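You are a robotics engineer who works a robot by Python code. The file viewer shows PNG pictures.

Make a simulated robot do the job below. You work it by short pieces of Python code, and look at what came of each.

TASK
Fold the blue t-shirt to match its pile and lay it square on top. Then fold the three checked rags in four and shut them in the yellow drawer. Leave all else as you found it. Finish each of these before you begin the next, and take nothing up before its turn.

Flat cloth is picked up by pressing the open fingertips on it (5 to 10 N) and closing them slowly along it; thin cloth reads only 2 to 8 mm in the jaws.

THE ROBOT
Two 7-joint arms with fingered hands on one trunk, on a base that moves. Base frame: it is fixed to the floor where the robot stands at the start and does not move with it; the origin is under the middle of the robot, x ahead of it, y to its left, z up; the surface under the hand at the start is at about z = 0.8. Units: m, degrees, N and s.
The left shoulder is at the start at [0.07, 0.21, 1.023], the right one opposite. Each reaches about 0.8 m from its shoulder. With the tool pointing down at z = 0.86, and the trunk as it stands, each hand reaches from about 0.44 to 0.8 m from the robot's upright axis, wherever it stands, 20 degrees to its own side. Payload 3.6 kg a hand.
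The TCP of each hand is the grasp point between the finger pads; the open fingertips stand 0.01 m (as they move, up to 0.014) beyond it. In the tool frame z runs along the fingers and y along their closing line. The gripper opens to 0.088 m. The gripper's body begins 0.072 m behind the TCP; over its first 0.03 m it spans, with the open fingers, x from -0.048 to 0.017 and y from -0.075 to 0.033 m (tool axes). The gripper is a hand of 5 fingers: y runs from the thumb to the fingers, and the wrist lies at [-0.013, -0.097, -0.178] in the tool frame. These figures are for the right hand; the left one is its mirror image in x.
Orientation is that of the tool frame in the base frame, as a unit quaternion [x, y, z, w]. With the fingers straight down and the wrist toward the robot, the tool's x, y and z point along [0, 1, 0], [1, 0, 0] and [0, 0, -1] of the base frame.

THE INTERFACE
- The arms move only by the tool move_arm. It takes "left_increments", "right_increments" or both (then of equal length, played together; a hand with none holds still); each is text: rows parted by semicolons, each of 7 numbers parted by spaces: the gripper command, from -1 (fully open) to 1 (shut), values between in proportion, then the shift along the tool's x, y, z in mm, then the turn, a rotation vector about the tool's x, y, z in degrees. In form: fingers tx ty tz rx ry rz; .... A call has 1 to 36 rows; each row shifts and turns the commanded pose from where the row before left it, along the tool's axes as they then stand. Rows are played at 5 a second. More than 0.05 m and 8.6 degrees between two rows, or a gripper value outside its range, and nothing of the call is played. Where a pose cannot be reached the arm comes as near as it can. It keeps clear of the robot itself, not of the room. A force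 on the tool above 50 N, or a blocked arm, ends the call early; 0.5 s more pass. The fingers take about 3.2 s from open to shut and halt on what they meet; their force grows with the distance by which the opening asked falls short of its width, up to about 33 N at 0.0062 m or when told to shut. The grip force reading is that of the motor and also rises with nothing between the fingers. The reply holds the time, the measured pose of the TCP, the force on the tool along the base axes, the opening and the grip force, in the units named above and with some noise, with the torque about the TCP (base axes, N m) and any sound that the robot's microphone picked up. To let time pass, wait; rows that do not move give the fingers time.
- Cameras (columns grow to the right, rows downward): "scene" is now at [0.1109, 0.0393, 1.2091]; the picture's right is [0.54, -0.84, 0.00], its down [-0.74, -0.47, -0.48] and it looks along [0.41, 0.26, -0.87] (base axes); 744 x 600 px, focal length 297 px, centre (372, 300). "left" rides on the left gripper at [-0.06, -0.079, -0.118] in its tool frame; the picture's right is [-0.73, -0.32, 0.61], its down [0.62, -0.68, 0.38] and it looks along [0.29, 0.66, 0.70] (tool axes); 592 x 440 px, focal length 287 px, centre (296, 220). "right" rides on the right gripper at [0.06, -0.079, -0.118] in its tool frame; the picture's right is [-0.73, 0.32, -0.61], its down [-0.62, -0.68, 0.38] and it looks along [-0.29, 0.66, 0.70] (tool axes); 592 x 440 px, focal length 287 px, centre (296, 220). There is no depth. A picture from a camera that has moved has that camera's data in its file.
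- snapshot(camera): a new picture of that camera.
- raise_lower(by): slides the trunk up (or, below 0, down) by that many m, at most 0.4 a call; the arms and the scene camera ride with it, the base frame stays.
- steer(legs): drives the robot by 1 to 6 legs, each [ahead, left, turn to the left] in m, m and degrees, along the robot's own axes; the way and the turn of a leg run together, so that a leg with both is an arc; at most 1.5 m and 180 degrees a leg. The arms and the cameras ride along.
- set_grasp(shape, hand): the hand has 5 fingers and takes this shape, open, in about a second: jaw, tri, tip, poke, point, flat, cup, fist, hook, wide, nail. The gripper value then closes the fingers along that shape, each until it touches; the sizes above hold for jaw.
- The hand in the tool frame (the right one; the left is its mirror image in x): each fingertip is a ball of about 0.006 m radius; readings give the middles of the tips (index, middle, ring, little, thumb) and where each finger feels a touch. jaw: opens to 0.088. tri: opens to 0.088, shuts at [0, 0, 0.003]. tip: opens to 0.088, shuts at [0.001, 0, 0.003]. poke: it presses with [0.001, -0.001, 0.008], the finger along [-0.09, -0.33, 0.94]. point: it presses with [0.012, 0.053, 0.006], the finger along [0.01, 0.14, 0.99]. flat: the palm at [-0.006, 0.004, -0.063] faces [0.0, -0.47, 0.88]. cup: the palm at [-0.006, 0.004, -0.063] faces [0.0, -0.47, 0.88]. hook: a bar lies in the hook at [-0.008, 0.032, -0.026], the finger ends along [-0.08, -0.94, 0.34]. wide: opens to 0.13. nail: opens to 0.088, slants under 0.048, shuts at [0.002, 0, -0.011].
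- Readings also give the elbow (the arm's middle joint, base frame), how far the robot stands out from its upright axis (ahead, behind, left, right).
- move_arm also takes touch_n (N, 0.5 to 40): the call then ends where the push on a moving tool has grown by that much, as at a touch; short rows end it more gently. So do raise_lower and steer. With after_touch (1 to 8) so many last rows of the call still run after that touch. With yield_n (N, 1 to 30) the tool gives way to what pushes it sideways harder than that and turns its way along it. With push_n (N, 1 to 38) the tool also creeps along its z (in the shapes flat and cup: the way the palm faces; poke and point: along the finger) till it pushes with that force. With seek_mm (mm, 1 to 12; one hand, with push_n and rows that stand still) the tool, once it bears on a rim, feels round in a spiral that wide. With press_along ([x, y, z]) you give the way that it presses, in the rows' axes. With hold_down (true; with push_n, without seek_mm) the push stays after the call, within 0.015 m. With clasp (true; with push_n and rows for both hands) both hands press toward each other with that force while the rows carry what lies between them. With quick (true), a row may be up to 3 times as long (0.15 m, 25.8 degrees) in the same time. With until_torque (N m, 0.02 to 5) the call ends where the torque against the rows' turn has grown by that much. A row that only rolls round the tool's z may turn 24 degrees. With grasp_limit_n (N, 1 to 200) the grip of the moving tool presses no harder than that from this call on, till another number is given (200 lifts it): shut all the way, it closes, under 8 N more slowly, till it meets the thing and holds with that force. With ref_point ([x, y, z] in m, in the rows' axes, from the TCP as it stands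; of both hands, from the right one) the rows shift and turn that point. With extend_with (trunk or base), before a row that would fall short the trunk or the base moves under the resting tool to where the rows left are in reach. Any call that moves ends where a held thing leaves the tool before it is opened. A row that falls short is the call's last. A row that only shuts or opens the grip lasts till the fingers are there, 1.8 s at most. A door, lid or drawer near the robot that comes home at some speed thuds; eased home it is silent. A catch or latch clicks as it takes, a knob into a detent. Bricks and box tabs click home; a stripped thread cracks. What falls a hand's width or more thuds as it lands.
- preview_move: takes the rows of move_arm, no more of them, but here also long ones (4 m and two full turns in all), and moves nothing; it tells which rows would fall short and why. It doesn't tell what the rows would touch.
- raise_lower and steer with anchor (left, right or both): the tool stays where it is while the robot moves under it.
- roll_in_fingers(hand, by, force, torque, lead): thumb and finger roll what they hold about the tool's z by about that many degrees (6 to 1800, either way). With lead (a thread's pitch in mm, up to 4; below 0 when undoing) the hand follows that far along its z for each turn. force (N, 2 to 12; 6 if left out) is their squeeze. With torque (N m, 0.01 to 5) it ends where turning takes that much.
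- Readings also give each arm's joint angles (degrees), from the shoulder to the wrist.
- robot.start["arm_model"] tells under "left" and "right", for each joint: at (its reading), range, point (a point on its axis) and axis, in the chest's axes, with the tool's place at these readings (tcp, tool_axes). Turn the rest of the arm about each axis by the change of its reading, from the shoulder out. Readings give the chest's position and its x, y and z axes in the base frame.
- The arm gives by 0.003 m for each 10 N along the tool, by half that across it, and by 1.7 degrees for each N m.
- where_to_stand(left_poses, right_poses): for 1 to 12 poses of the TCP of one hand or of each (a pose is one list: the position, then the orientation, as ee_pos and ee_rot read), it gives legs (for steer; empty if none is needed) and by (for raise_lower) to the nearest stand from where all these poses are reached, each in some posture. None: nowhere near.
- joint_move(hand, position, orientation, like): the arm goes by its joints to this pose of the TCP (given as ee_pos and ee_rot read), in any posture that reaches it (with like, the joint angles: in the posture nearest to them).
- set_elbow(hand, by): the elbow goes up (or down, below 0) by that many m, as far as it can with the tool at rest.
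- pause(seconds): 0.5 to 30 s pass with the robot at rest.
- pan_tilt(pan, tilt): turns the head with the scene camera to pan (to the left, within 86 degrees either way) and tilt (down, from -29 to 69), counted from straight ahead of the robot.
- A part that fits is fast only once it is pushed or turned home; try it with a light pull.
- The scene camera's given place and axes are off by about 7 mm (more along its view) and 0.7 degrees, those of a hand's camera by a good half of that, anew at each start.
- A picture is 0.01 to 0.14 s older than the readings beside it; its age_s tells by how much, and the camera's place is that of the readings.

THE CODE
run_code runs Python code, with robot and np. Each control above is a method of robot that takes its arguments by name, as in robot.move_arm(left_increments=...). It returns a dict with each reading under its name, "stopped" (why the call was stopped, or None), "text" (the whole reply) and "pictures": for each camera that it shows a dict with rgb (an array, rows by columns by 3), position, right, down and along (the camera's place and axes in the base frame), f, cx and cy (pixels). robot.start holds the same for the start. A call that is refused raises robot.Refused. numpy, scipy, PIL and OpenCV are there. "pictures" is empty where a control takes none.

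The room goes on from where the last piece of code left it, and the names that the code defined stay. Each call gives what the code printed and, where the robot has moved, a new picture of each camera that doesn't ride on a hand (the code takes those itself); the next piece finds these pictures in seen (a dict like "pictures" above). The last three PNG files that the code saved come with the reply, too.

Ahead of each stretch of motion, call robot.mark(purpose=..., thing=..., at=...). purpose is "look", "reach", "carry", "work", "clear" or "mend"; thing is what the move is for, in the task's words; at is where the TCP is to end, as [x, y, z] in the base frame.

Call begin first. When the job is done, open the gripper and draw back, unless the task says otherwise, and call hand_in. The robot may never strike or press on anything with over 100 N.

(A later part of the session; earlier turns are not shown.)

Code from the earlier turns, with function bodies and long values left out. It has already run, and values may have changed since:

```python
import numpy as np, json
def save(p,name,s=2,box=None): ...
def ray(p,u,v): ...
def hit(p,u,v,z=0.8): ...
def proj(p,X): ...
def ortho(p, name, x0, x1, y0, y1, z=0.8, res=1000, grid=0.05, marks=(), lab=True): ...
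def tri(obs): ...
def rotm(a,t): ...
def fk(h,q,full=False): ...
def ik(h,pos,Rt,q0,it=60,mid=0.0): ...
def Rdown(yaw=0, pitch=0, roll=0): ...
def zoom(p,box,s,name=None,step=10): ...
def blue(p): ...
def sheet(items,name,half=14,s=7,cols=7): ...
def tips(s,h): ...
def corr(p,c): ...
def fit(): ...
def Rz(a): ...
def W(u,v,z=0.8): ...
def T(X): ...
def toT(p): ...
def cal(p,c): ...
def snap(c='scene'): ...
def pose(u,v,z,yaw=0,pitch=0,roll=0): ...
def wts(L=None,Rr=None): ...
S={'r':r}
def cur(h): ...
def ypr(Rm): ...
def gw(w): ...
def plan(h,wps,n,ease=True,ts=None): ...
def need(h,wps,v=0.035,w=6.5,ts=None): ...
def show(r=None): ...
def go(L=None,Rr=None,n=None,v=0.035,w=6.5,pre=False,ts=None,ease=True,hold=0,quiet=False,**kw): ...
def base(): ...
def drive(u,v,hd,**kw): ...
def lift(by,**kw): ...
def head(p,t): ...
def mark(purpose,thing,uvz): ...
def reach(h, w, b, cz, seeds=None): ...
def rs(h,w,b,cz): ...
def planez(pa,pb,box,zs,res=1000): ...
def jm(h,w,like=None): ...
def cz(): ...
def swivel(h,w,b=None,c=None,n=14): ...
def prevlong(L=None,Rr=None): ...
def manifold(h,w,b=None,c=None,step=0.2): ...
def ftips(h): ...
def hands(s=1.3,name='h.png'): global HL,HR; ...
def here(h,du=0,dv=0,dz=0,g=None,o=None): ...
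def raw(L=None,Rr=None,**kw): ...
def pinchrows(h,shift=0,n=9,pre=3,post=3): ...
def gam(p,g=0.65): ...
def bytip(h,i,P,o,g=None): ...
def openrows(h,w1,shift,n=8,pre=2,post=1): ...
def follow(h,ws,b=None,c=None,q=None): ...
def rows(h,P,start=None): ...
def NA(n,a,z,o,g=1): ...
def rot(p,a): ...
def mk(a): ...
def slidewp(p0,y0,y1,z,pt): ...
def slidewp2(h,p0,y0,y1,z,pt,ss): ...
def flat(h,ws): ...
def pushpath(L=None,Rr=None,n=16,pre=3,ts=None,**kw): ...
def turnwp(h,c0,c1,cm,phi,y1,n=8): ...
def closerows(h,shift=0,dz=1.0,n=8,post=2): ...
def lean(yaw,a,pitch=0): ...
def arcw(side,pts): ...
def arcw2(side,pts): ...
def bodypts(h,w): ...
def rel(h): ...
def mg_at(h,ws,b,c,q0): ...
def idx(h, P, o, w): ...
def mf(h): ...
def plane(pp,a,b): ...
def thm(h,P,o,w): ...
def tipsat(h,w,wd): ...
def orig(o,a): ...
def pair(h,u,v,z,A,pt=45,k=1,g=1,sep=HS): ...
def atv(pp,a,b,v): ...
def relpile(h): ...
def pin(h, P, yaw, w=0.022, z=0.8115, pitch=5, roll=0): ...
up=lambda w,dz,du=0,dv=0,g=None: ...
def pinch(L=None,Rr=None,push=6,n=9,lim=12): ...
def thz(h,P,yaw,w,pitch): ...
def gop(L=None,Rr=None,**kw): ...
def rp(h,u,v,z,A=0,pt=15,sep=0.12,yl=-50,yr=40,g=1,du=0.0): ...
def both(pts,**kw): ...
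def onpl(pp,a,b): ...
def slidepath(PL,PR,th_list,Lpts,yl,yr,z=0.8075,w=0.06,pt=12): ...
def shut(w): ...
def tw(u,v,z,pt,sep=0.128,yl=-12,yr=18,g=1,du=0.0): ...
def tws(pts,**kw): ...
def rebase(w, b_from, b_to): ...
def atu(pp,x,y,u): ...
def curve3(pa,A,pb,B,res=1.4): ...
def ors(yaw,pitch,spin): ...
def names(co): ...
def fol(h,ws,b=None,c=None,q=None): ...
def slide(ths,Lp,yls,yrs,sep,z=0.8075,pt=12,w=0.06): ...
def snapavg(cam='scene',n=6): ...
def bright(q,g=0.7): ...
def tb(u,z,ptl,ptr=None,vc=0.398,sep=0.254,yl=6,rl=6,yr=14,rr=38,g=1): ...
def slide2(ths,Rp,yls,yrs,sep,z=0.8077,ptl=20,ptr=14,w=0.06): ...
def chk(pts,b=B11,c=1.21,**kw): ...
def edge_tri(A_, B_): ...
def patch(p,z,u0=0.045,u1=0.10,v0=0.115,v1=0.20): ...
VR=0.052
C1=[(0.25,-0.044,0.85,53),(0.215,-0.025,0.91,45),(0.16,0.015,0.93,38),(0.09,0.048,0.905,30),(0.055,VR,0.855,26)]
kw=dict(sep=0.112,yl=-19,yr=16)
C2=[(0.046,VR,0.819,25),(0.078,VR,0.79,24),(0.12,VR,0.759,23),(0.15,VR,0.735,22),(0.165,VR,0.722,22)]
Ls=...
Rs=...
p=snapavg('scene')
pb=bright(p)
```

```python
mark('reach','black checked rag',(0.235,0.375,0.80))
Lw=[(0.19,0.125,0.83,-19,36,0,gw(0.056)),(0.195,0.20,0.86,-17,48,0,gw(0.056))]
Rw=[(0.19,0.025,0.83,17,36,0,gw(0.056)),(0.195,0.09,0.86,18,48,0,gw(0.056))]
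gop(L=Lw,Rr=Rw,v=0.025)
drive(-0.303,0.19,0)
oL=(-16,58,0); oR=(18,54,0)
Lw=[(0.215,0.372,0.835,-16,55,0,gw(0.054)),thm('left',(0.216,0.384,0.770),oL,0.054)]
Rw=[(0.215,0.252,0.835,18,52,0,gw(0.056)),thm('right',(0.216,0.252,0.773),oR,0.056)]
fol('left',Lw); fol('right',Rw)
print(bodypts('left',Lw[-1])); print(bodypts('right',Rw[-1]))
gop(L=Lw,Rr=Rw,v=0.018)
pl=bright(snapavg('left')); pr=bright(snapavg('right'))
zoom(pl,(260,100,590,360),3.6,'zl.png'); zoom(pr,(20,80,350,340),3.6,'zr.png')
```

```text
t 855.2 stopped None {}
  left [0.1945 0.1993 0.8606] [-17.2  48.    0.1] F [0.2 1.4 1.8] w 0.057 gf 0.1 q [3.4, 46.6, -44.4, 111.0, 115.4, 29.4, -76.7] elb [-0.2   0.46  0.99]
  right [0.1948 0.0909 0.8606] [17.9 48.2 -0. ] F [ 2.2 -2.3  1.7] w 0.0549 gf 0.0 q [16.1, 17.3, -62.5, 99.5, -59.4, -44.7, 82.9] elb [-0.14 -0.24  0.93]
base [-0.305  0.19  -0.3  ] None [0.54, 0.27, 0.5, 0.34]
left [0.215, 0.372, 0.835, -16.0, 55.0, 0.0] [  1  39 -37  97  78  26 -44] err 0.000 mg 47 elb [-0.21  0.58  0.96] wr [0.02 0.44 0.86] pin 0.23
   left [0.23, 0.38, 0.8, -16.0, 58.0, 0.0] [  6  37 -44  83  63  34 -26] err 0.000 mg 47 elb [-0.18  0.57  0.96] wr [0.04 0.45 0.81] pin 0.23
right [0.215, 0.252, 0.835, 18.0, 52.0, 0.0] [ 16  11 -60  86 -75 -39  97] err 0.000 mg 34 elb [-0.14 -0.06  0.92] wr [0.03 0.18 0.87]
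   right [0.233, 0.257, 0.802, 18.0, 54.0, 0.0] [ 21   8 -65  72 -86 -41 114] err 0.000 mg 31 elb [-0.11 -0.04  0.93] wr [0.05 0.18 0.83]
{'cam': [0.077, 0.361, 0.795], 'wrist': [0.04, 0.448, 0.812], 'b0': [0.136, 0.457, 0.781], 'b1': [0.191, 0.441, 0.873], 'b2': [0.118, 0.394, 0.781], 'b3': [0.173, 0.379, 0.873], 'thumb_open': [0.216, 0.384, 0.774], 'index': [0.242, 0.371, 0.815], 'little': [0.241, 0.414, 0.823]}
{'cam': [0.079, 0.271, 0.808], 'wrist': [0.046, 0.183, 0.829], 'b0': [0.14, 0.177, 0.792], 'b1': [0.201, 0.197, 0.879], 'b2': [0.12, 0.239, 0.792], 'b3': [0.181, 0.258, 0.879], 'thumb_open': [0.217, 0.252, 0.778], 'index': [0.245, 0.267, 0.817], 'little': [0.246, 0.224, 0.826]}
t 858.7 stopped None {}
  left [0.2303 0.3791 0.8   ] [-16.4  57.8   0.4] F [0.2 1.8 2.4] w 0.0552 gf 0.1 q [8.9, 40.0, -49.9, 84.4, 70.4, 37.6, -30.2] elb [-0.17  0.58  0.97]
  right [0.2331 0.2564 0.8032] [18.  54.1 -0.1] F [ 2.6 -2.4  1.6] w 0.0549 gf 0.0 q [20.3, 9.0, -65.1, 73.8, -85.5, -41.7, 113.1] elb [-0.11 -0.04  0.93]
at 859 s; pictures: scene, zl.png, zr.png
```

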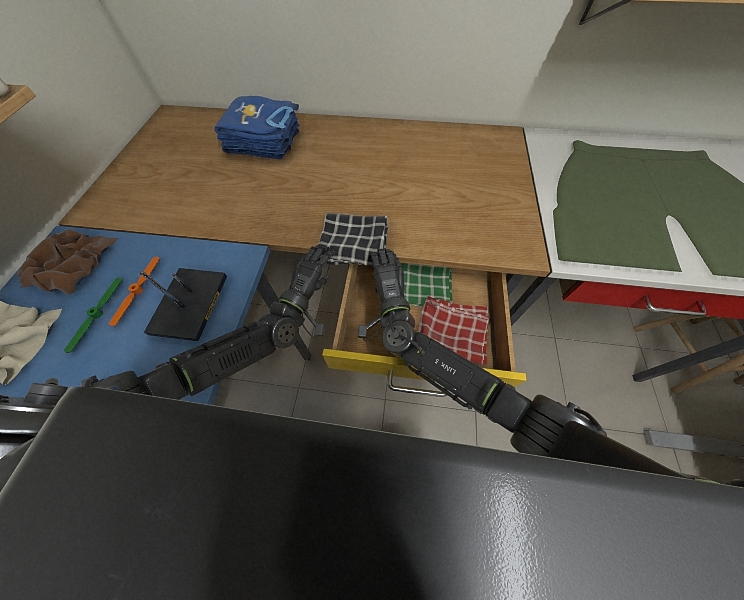

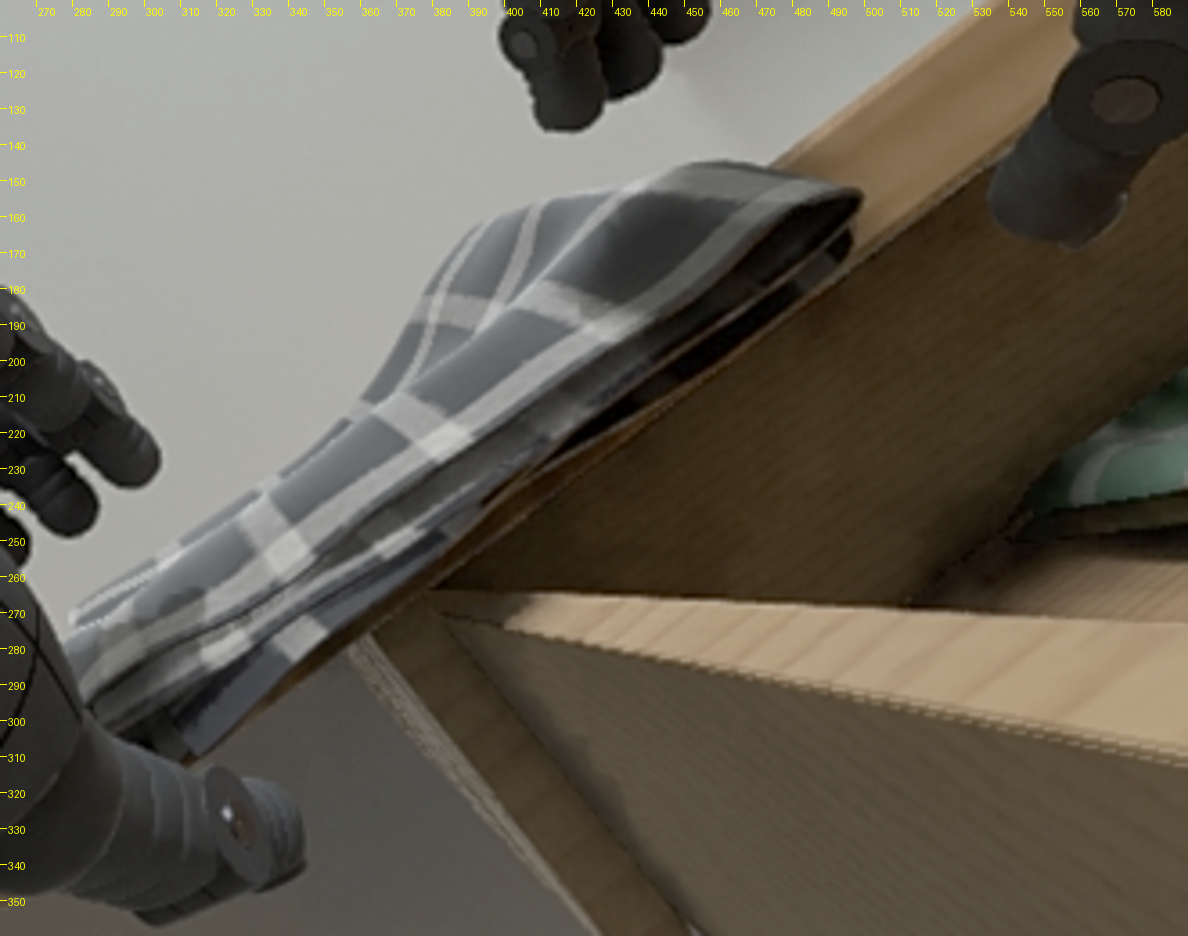

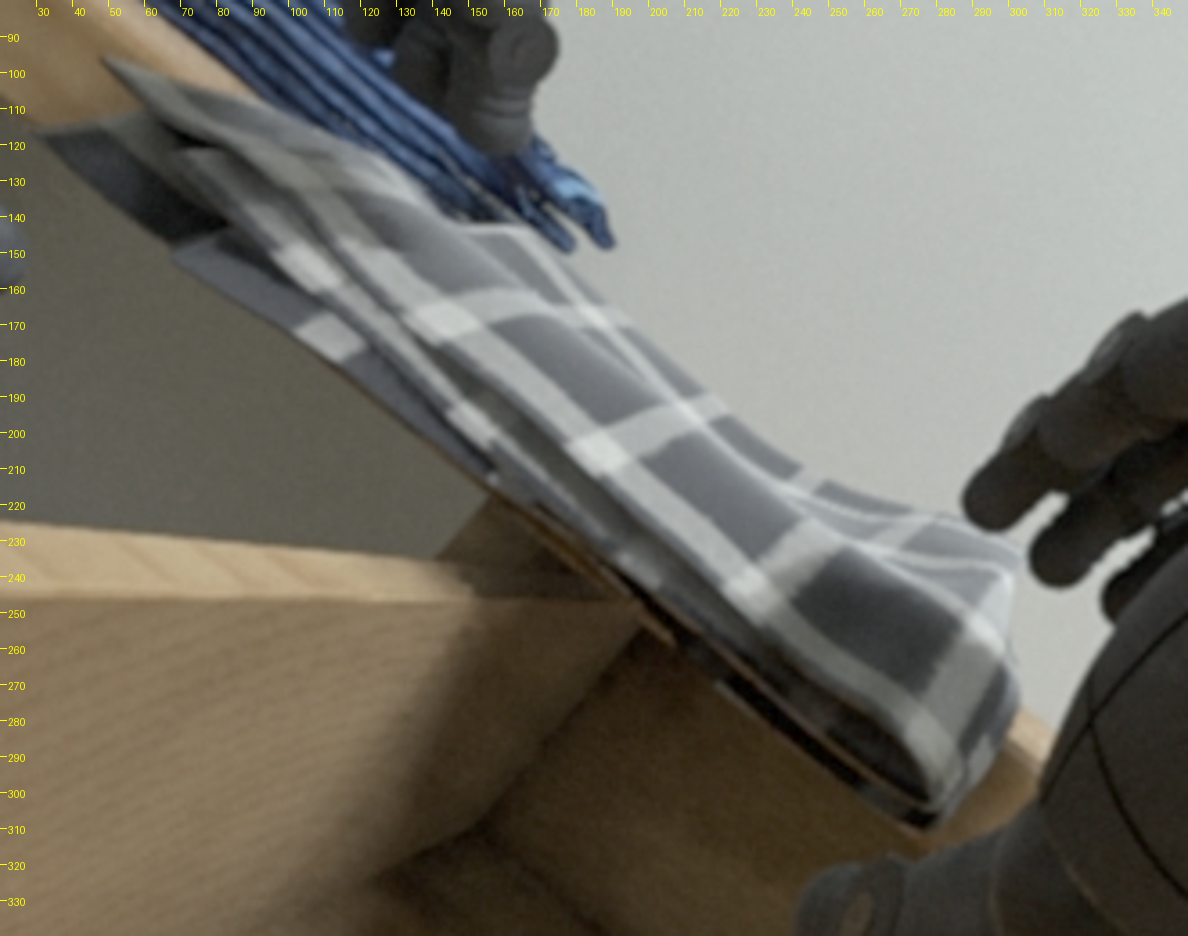

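```python
print('inner corner',tri([(pl,315,310),(pr,68,152)]))
print('stripe',tri([(pl,346,281),(pr,107,177)]))
print('bottom fold',tri([(pl,496,170),(pr,277,310)]))
print('top fold',tri([(pl,499,154),(pr,279,302)]))
print('bottom left',[np.round(atu(pr,32,117,u),3).tolist() for u in (0.25,0.26)])
p=snapavg('scene'); pb=bright(p); ortho(pb,'o.png',0.0,0.4,-0.1,0.37,z=0.698,res=2200)
```

```text
inner corner (array([0.23975479, 0.38720492, 0.77845722]), [array([1.7, 1.8]), array([ 1.6, -2. ])])
stripe (array([0.24146794, 0.36341059, 0.78079001]), [array([1.8, 1.8]), array([ 1.6, -2.1])])
bottom fold (array([0.26791106, 0.24283375, 0.77806292]), [array([2.1, 1.3]), array([ 1.1, -2.1])])
top fold (array([0.24774491, 0.24726476, 0.78557728]), [array([2.7, 1.6]), array([ 1.4, -2.8])])
bottom left [[0.25, 0.424, 0.778], [0.26, 0.434, 0.776]]
at 859 s; pictures: o.png
```

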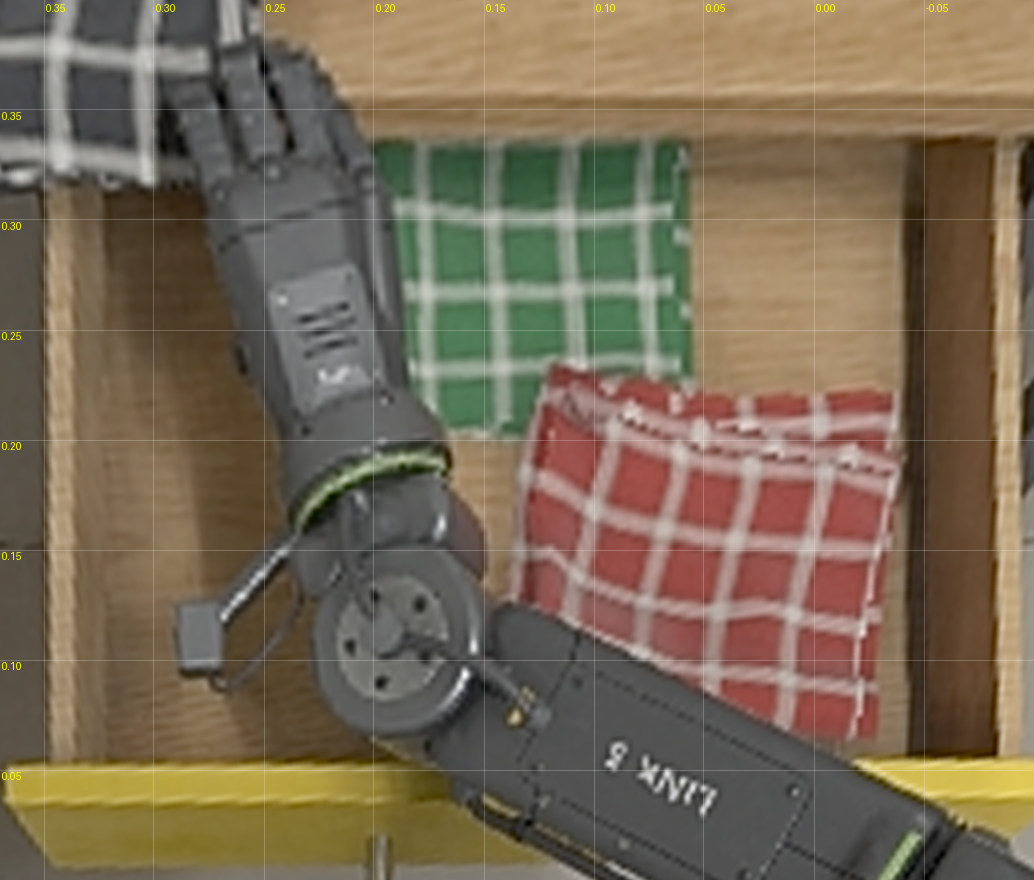

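```python
oL=(-16,61,0); oR=(18,61,0)
Lw=[thm('left',(0.25,0.375,0.763),oL,0.054),thm('left',(0.2665,0.371,0.764),oL,0.054),thm('left',(0.263,0.371,0.777),oL,0.046),thm('left',(0.2645,0.371,0.790),oL,0.038)]
Rw=[thm('right',(0.25,0.26,0.764),oR,0.062),thm('right',(0.2675,0.264,0.764),oR,0.062),thm('right',(0.263,0.264,0.777),oR,0.052),thm('right',(0.2655,0.264,0.790),oR,0.042)]
gop(L=Lw,Rr=Rw,n=15,ts=[0.3,0.52,0.76,1.0])
pl=bright(snapavg('left')); pr=bright(snapavg('right'))
zoom(pl,(260,100,590,360),3.6,'zl.png'); zoom(pr,(20,80,350,340),3.6,'zr.png')
```

```text
t 862.2 stopped None {}
  left [0.2742 0.3685 0.8137] [-16.1  60.9   0. ] F [0.3 1.2 2.1] w 0.0381 gf 0.1 q [15.5, 35.3, -50.6, 77.0, 66.4, 37.2, -25.5] elb [-0.14  0.56  0.96]
  right [0.2756 0.2676 0.8138] [18.  60.9 -0. ] F [ 2.5 -3.   1.3] w 0.042 gf 0.0 q [27.9, 3.4, -68.8, 58.5, -96.0, -46.1, 129.6] elb [-0.08 -0.01  0.94]
at 862 s; pictures: scene, zl.png, zr.png
```

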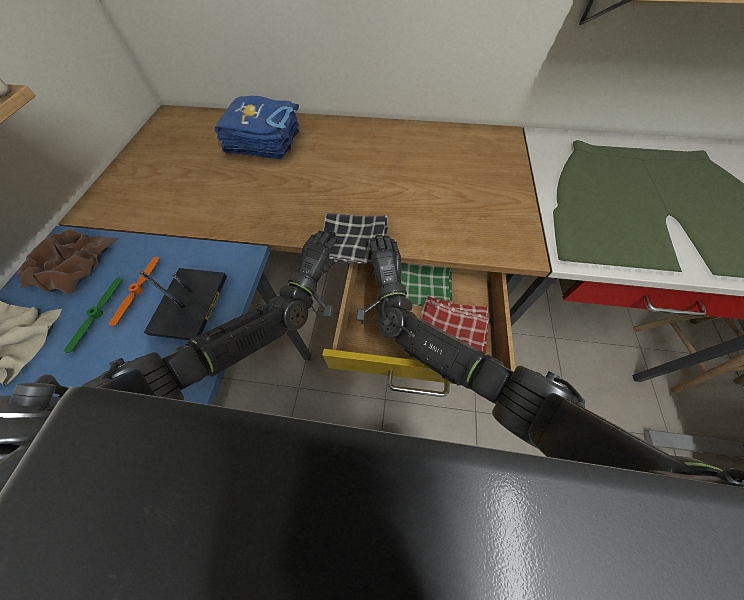

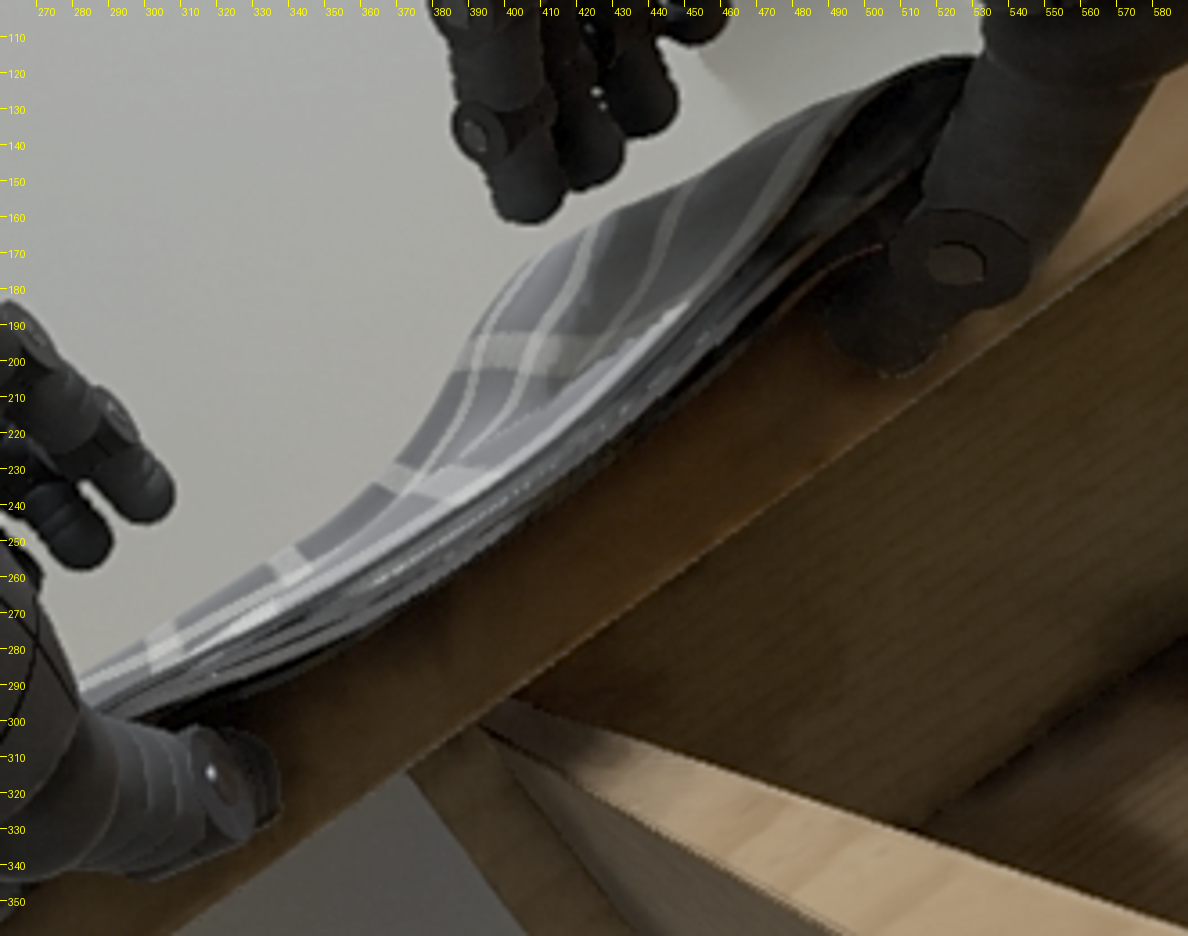

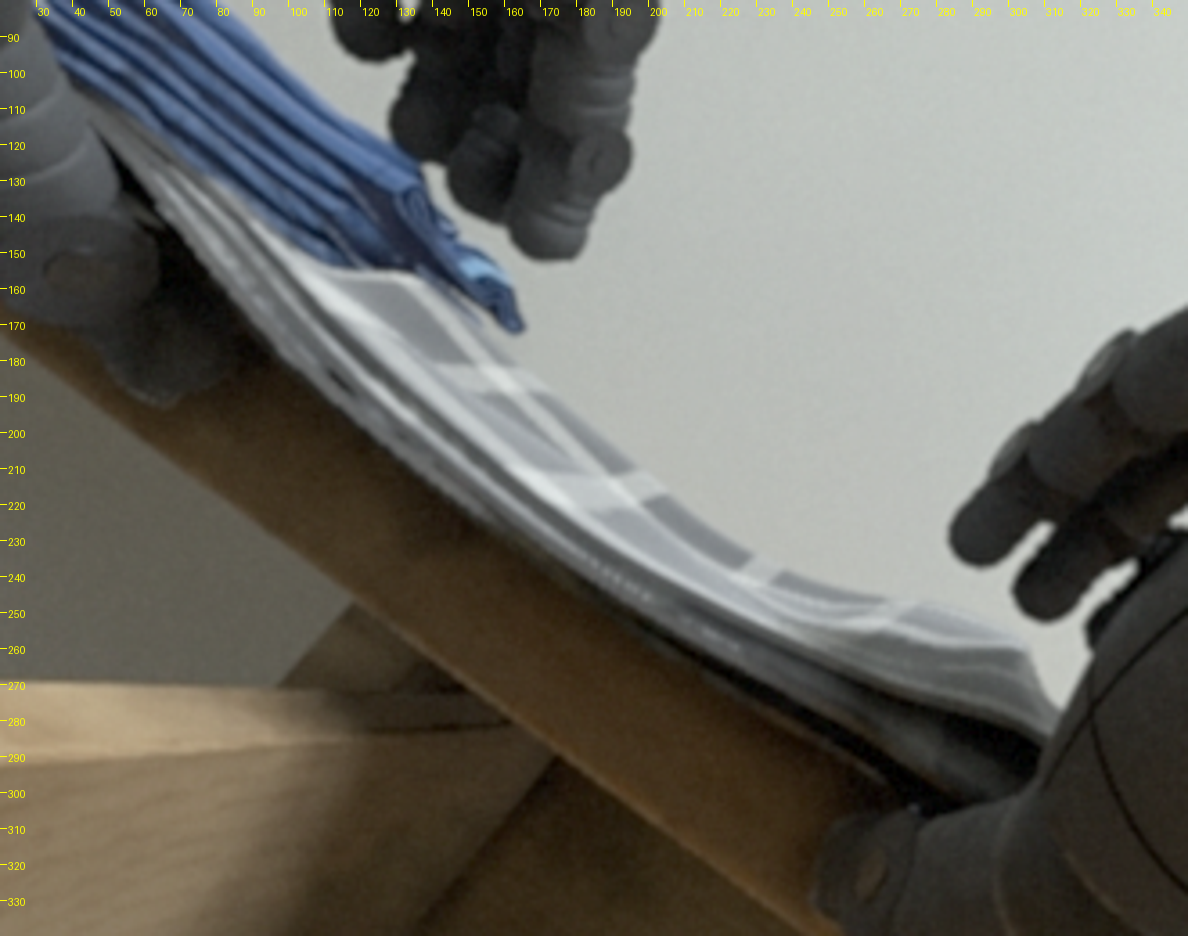

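```python
oL=(-16,60,0); oR=(18,60,0)
Lw=[thm('left',(0.265,0.371,0.796),oL,0.02),shut(thm('left',(0.265,0.371,0.800),oL,0.003))]
Rw=[thm('right',(0.266,0.264,0.796),oR,0.022),shut(thm('right',(0.266,0.264,0.800),oR,0.003))]
gop(L=Lw,Rr=Rw,n=9,ts=[0.5,1.0],hold=2,ease=False,grasp_limit_n=16)
hands()
kw=dict(sep=0.104,yl=-19,yr=19); VB=0.217
C1=[(0.25,0.317,0.85,53),(0.215,0.30,0.91,46),(0.185,0.255,0.925,40),(0.195,0.222,0.885,37),(0.205,VB,0.84,35)]
C2=[(0.203,VB,0.818,34),(0.175,VB,0.795,27),(0.135,VB,0.762,17),(0.108,VB,0.735,10),(0.098,VB,0.722,8)]
Ls,Rs=tws(C1+C2,**kw); fol('left',Ls)
r=gop(L=Ls,Rr=Rs,n=30,pre=True)
```

```text
t 865.0 stopped None {}
  left [0.2662 0.3705 0.8101] [-15.7  60.7  -0.4] F [1.2 0.8 7.1] w 0.0 gf 16.2 q [14.4, 35.9, -50.5, 77.7, 66.3, 37.7, -25.2] elb [-0.15  0.56  0.96]
  right [0.267  0.2643 0.8094] [17.8 59.9  0.3] F [ 3.  -3.1  2.8] w 0.009 gf 15.7 q [26.6, 4.5, -68.4, 60.9, -95.0, -45.5, 127.8] elb [-0.09 -0.02  0.94]
left [0.25, 0.369, 0.85, -19.0, 53.0, 0.0] [  6  38 -35  94  80  17 -44] err 0.000 mg 49 elb [-0.18  0.58  0.96] wr [0.06 0.45 0.88] pin 0.21
   left [0.215, 0.352, 0.91, -19.0, 46.0, 0.0] [ 25  57 -62 116 132  36 -77] err 0.000 mg 28 elb [-0.14  0.64  1.05] wr [0.03 0.43 0.96] pin 0.20
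   left [0.185, 0.307, 0.925, -19.0, 40.0, 0.0] [ 40  57 -79 125 148  50 -88] err 0.000 mg 15 elb [-0.11  0.64  1.07] wr [0.01 0.38 1.  ] pin 0.21
   left [0.195, 0.274, 0.885, -19.0, 37.0, 0.0] [ 39  48 -81 118 149  51 -90] err 0.000 mg 14 elb [-0.09  0.61  1.04] wr [0.02 0.35 0.97] pin 0.20
   left [0.205, 0.269, 0.84, -19.0, 35.0, 0.0] [ 36  43 -80 108 146  47 -88] err 0.000 mg 17 elb [-0.09  0.59  1.02] wr [0.04 0.34 0.93] pin 0.19
   left [0.203, 0.269, 0.818, -19.0, 34.0, 0.0] [ 33  42 -78 105 144  45 -87] err 0.000 mg 19 elb [-0.09  0.58  1.01] wr [0.04 0.34 0.91] pin 0.20
   left [0.175, 0.269, 0.795, -19.0, 27.0, 0.0] [ 34  43 -82 107 152  48 -91] err 0.000 mg 12 elb [-0.09  0.58  1.01] wr [0.02 0.34 0.91] pin 0.20
   left [0.135, 0.269, 0.762, -19.0, 17.0, 0.0] [ 35  42 -87 109 162  52 -96] err 0.000 mg 2 elb [-0.09  0.58  1.01] wr [0.   0.33 0.9 ] pin 0.20
   left [0.108, 0.269, 0.735, -19.0, 10.0, 0.0] [  33   41  -87  108  164   53 -100] err 0.025 mg 0 elb [-0.1   0.58  1.  ] wr [-0.01  0.32  0.89] pin 0.20
   left [0.098, 0.269, 0.722, -19.0, 8.0, 0.0] [  31   40  -86  107  164   53 -102] err 0.030 mg 0 elb [-0.1   0.57  1.  ] wr [-0.01  0.32  0.89] pin 0.21
30 rows: every row is in reach
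left fingertips at the last pose, as now bent (base frame): [[0.052, 0.273, 0.72], [0.054, 0.29, 0.719], [0.052, 0.306, 0.722], [0.05, 0.317, 0.734], [0.041, 0.282, 0.719]]
right fingertips at the last pose, as now bent (base frame): [[0.074, 0.189, 0.72], [0.08, 0.177, 0.72], [0.083, 0.163, 0.723], [0.089, 0.151, 0.733], [0.063, 0.179, 0.721]]
at 865 s; pictures: scene, h.png
```

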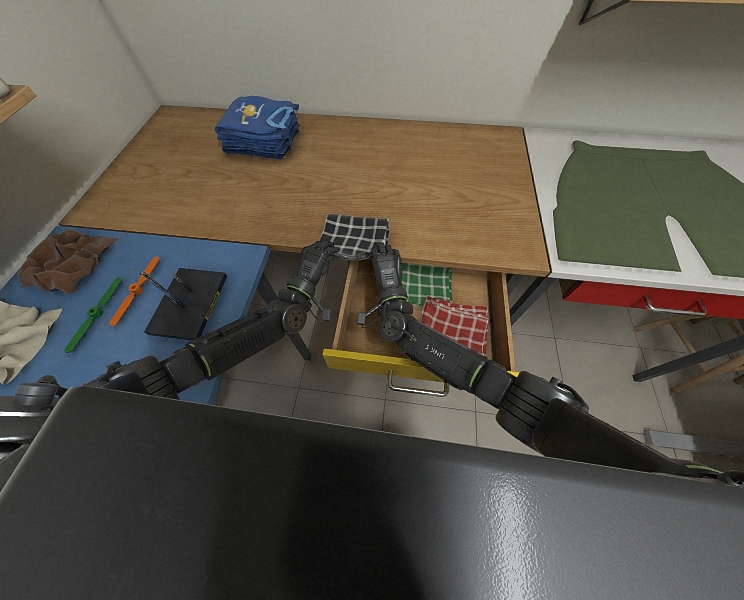

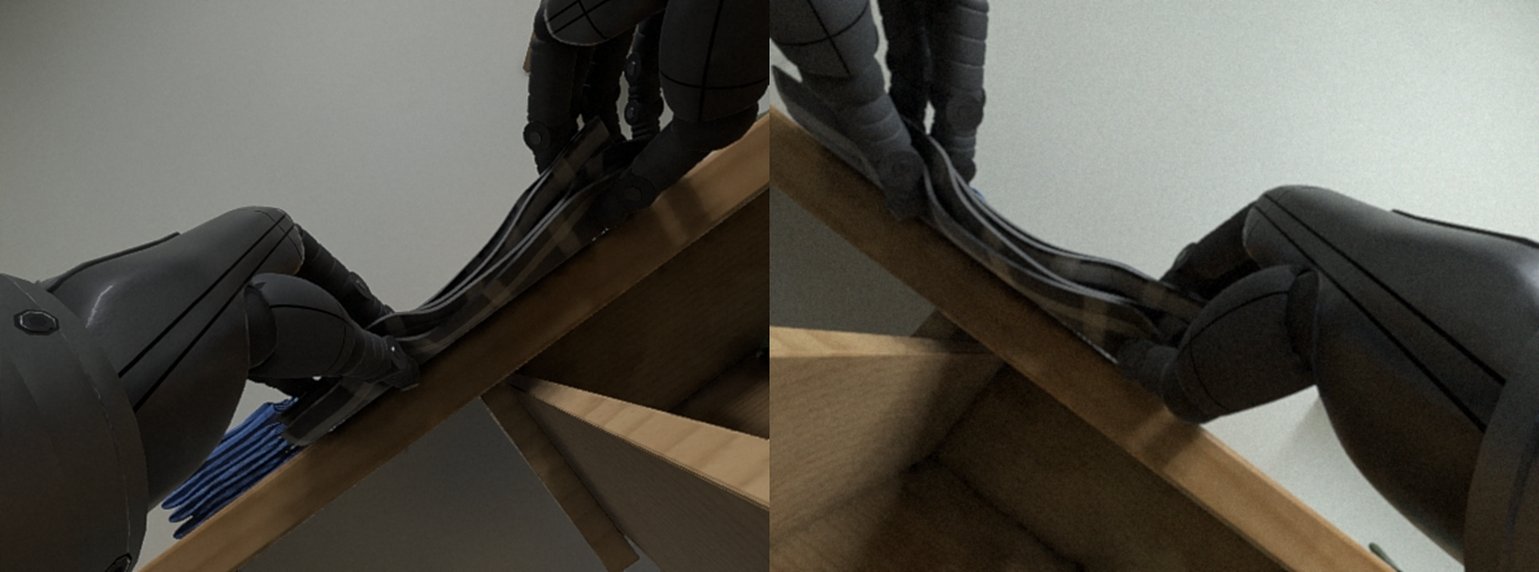

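```python
mark('carry','black checked rag',(0.098,0.269,0.722))
r=robot.set_elbow(hand='left',by=-0.04); S['r']=r; show()
C1=[(0.25,0.317,0.85,53),(0.215,0.298,0.91,46),(0.185,0.245,0.925,40),(0.195,0.213,0.885,37),(0.205,0.212,0.845,35)]
Ls,Rs=tws(C1,**kw)
gop(L=Ls,Rr=Rs,v=0.02,hold=3)
p=snapavg('scene'); pb=bright(p); zoom(pb,(300,220,530,420),5,'z.png'); hands()
```

```text
t 866.8 stopped None {}
  left [0.2662 0.3699 0.8103] [-16.   60.4   0.2] F [1.1 1.1 6.9] w 0.0 gf 15.8 q [3.4, 23.5, -24.7, 78.1, 29.2, 24.8, -5.2] elb [-0.19  0.51  0.93]
  right [0.2671 0.2643 0.8095] [17.8 59.9  0.3] F [ 2.7 -2.8  2.6] w 0.009 gf 16.1 q [26.6, 4.5, -68.4, 60.8, -95.0, -45.5, 127.9] elb [-0.09 -0.02  0.94]
t 872.0 stopped None {}
  left [0.2047 0.2641 0.8462] [-18.7  34.9  -0.4] F [0.3 0.3 1.4] w 0.0 gf 15.5 q [-4.8, 12.8, -22.0, 110.8, -2.6, -29.9, 13.5] elb [-0.23  0.46  0.91]
  right [0.2047 0.16   0.8453] [19.1 35.4  0.1] F [ 2.  -2.1  2. ] w 0.0048 gf 16.4 q [17.4, 29.1, -56.8, 107.5, -30.3, -42.3, 66.1] elb [-0.13 -0.15  0.95]
at 872 s; pictures: scene, z.png, h.png
```

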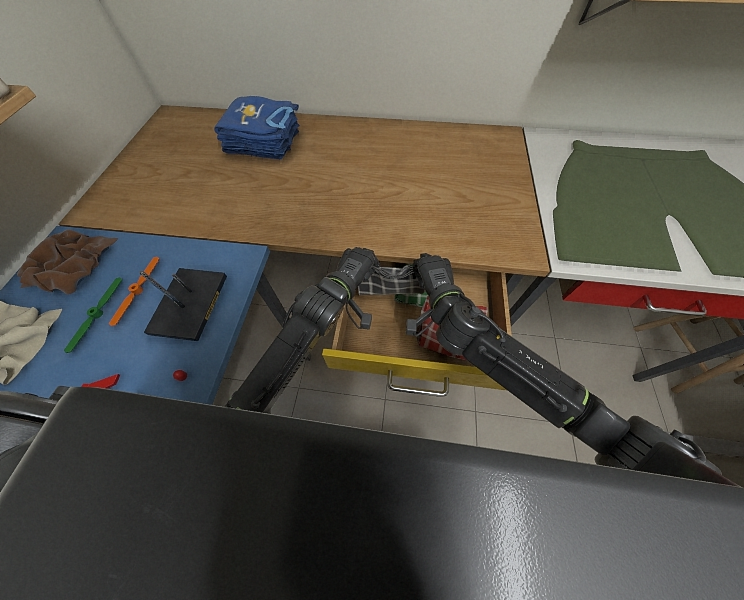

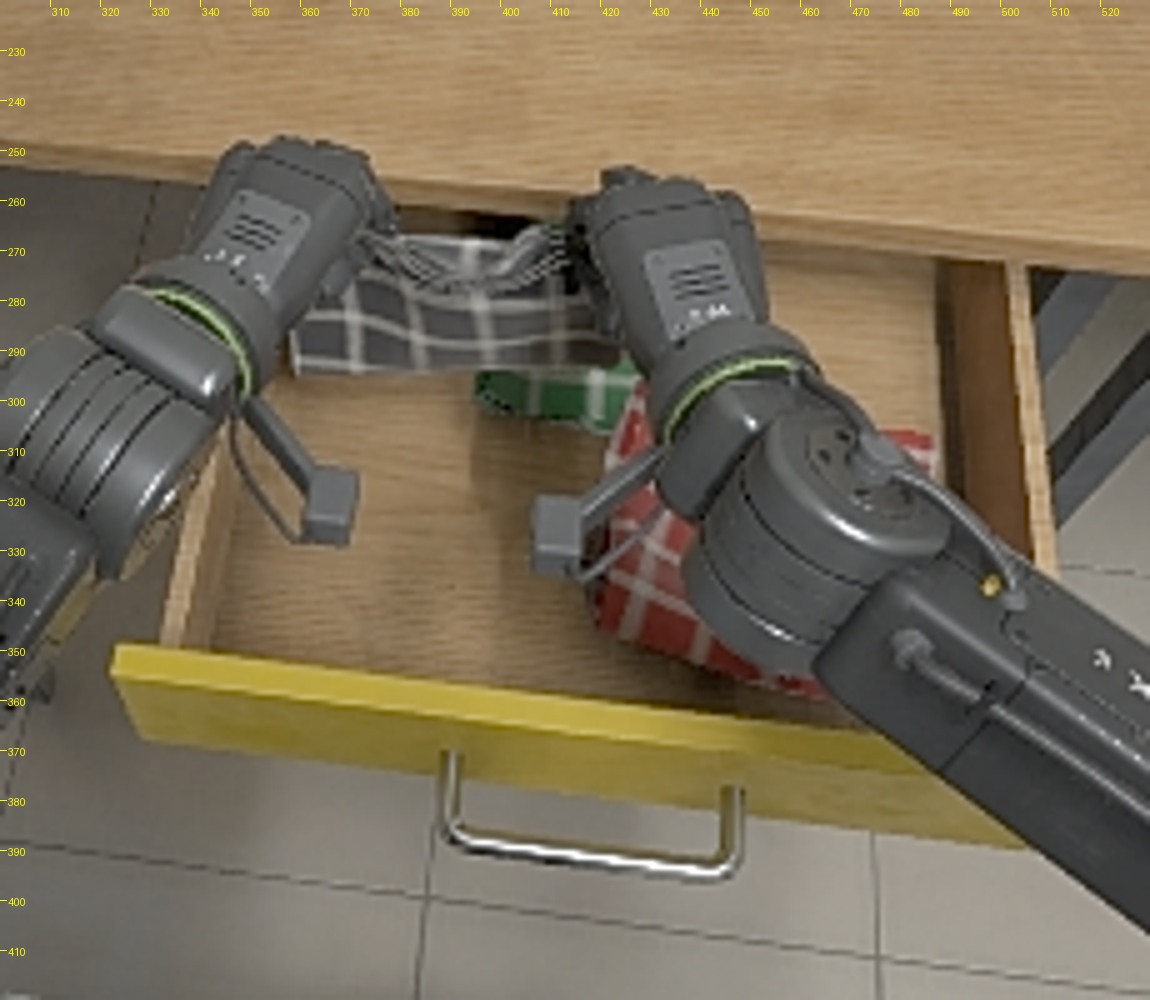

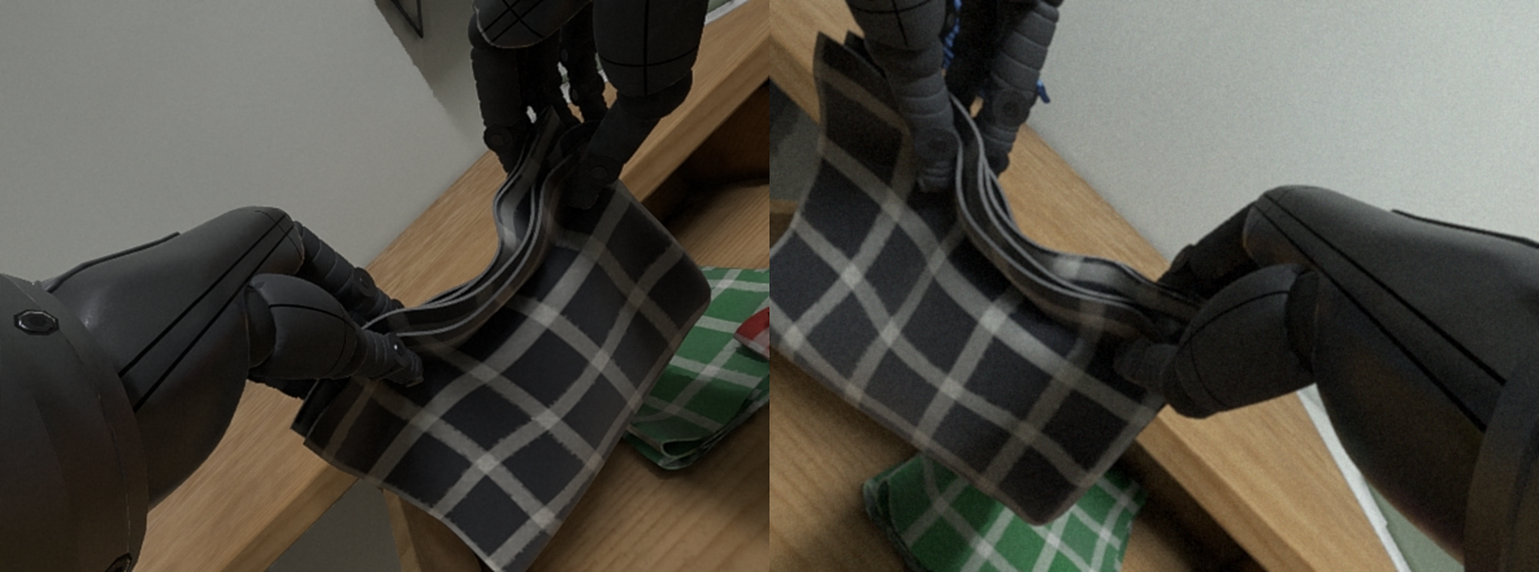

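```python
kw=dict(sep=0.106,yl=-19,yr=19); VB=0.219
C2=[(0.198,0.216,0.815,33),(0.172,VB,0.79,26),(0.136,VB,0.758,17),(0.112,VB,0.735,10),(0.101,VB,0.723,7)]
Ls,Rs=tws(C2,**kw)
gop(L=Ls,Rr=Rs,v=0.013,w=4,hold=1)
p=snapavg('scene'); pb=bright(p); zoom(pb,(300,220,530,420),5,'z.png'); hands()
```

```text
t 876.0 stopped None {}
  left [0.1012 0.2727 0.723 ] [-19.1   6.7   0.3] F [ 0.9 -2.3  0.5] w 0.0 gf 16.3 q [-11.6, 13.2, -25.5, 107.8, -2.2, -48.4, 12.5] elb [-0.27  0.46  0.91]
  right [0.101  0.1664 0.7233] [18.8  6.9  0. ] F [1.6 1.3 0.3] w 0.0045 gf 15.9 q [15.7, 27.0, -66.0, 103.3, -10.7, -56.6, 57.5] elb [-0.15 -0.14  0.94]
at 876 s; pictures: scene, z.png, h.png
```

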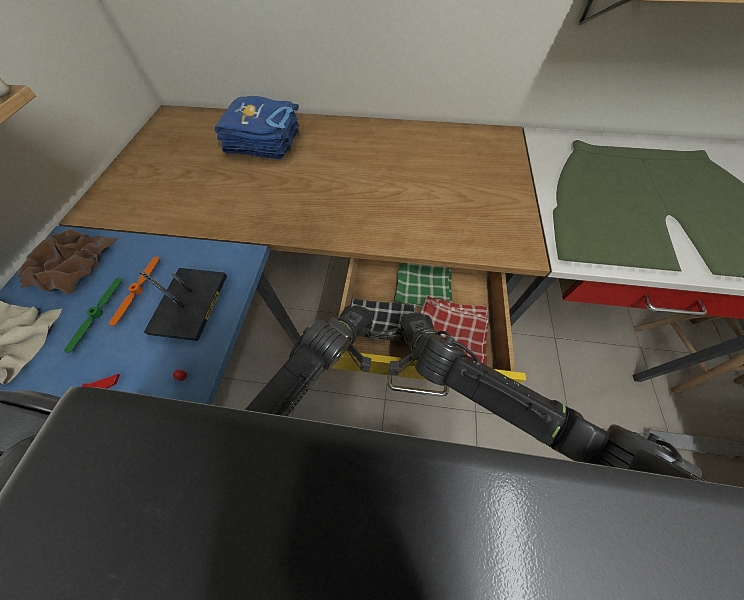

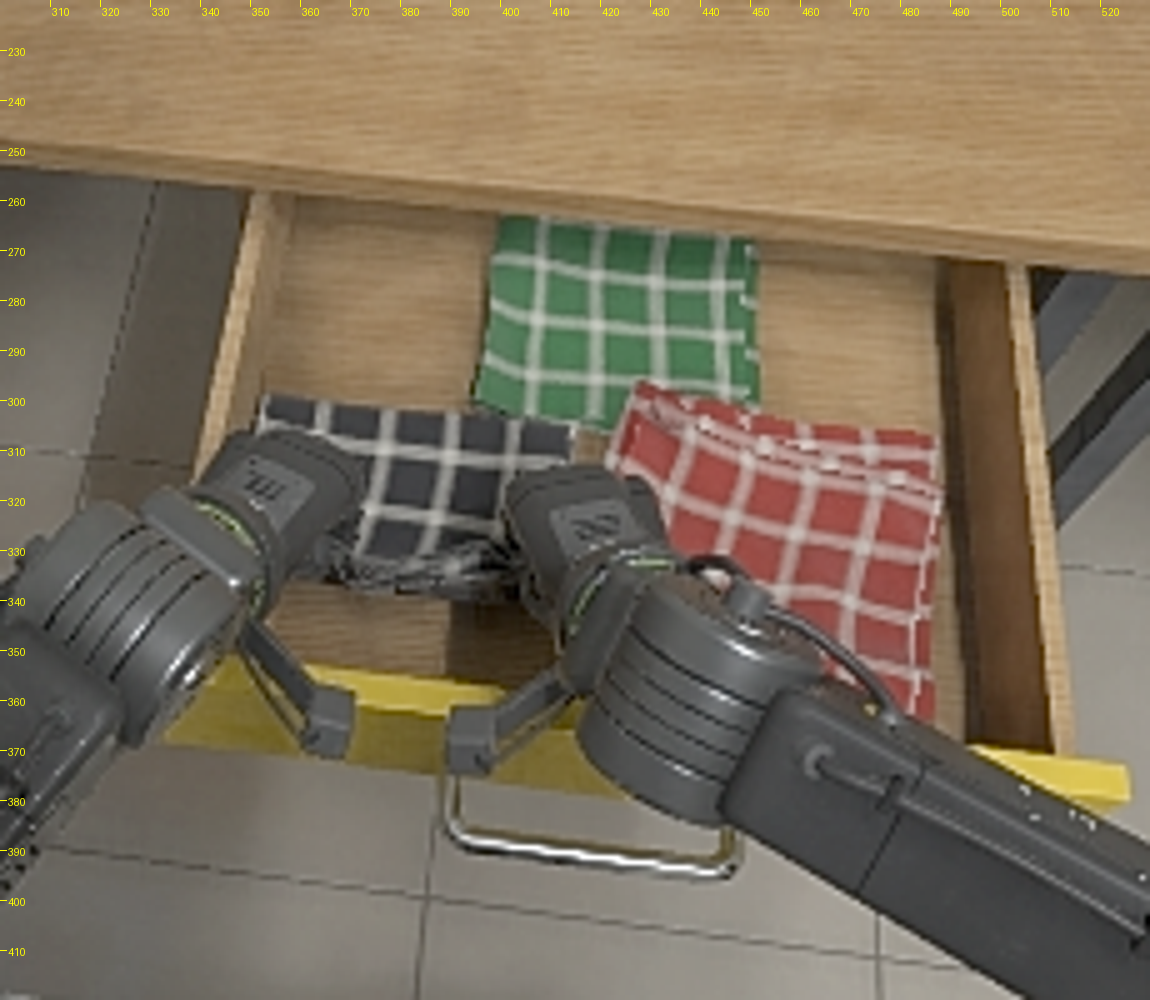

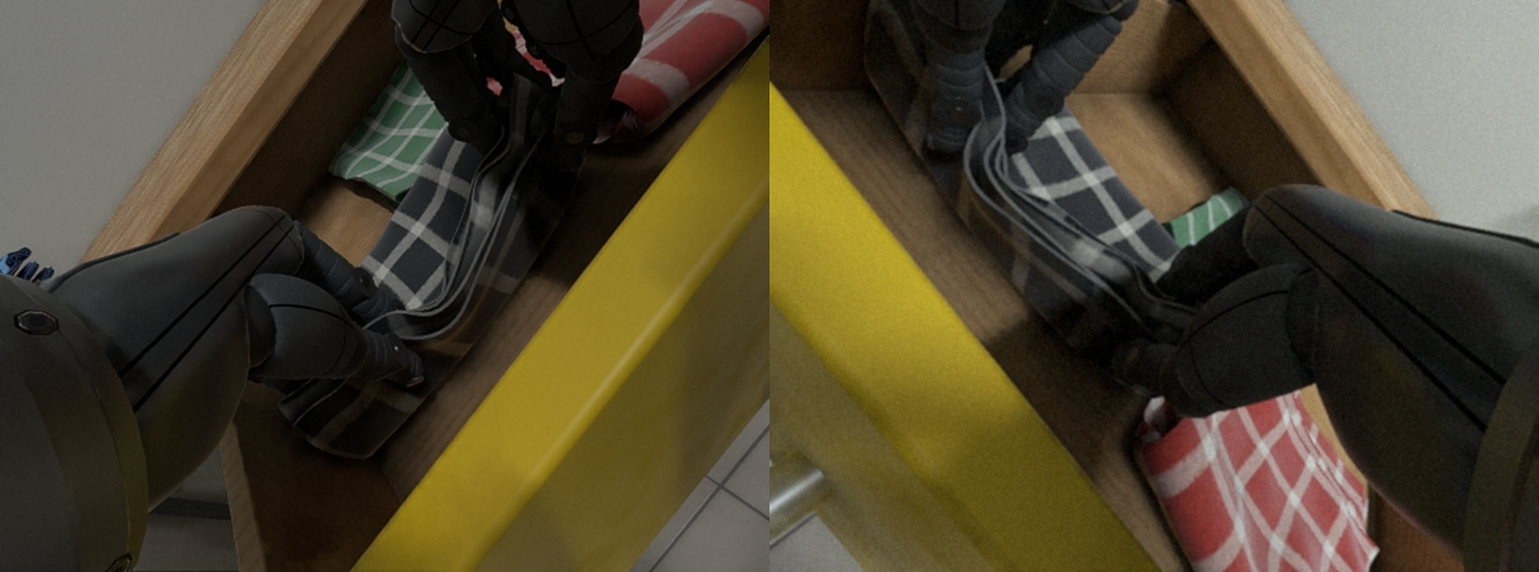

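```python
mark('clear','black checked rag',(0.07,0.28,0.83))
Ls=[thm('left',(0.087,0.272,0.719),(-19,7,0),0.013),thm('left',(0.073,0.274,0.733),(-19,8,0),0.026),thm('left',(0.062,0.276,0.762),(-19,11,0),0.034),thm('left',(0.058,0.28,0.815),(-19,20,0),0.038)]
Rs=[thm('right',(0.087,0.161,0.719),(19,7,0),0.015),thm('right',(0.073,0.157,0.733),(19,8,0),0.028),thm('right',(0.062,0.154,0.762),(19,11,0),0.034),thm('right',(0.058,0.15,0.815),(19,20,0),0.038)]
gop(L=Ls,Rr=Rs,n=15,ts=[0.25,0.5,0.74,1.0],ease=False)
p=snapavg('scene'); pb=bright(p); zoom(pb,(300,220,530,420),5,'z.png'); hands()
```

```text
t 879.8 stopped None {}
  left [0.0791 0.2736 0.8261] [-19.   20.3   0. ] F [0.6 0.3 0.8] w 0.0372 gf 0.1 q [-22.0, 16.2, -23.3, 129.1, -6.6, -46.2, 13.8] elb [-0.32  0.47  0.92]
  right [0.0791 0.1569 0.8267] [19.2 19.9  0.1] F [ 1.3 -2.   0.7] w 0.0369 gf 0.0 q [10.8, 34.9, -64.5, 125.6, -22.5, -62.7, 60.0] elb [-0.17 -0.18  0.95]
at 880 s; pictures: scene, z.png, h.png
```

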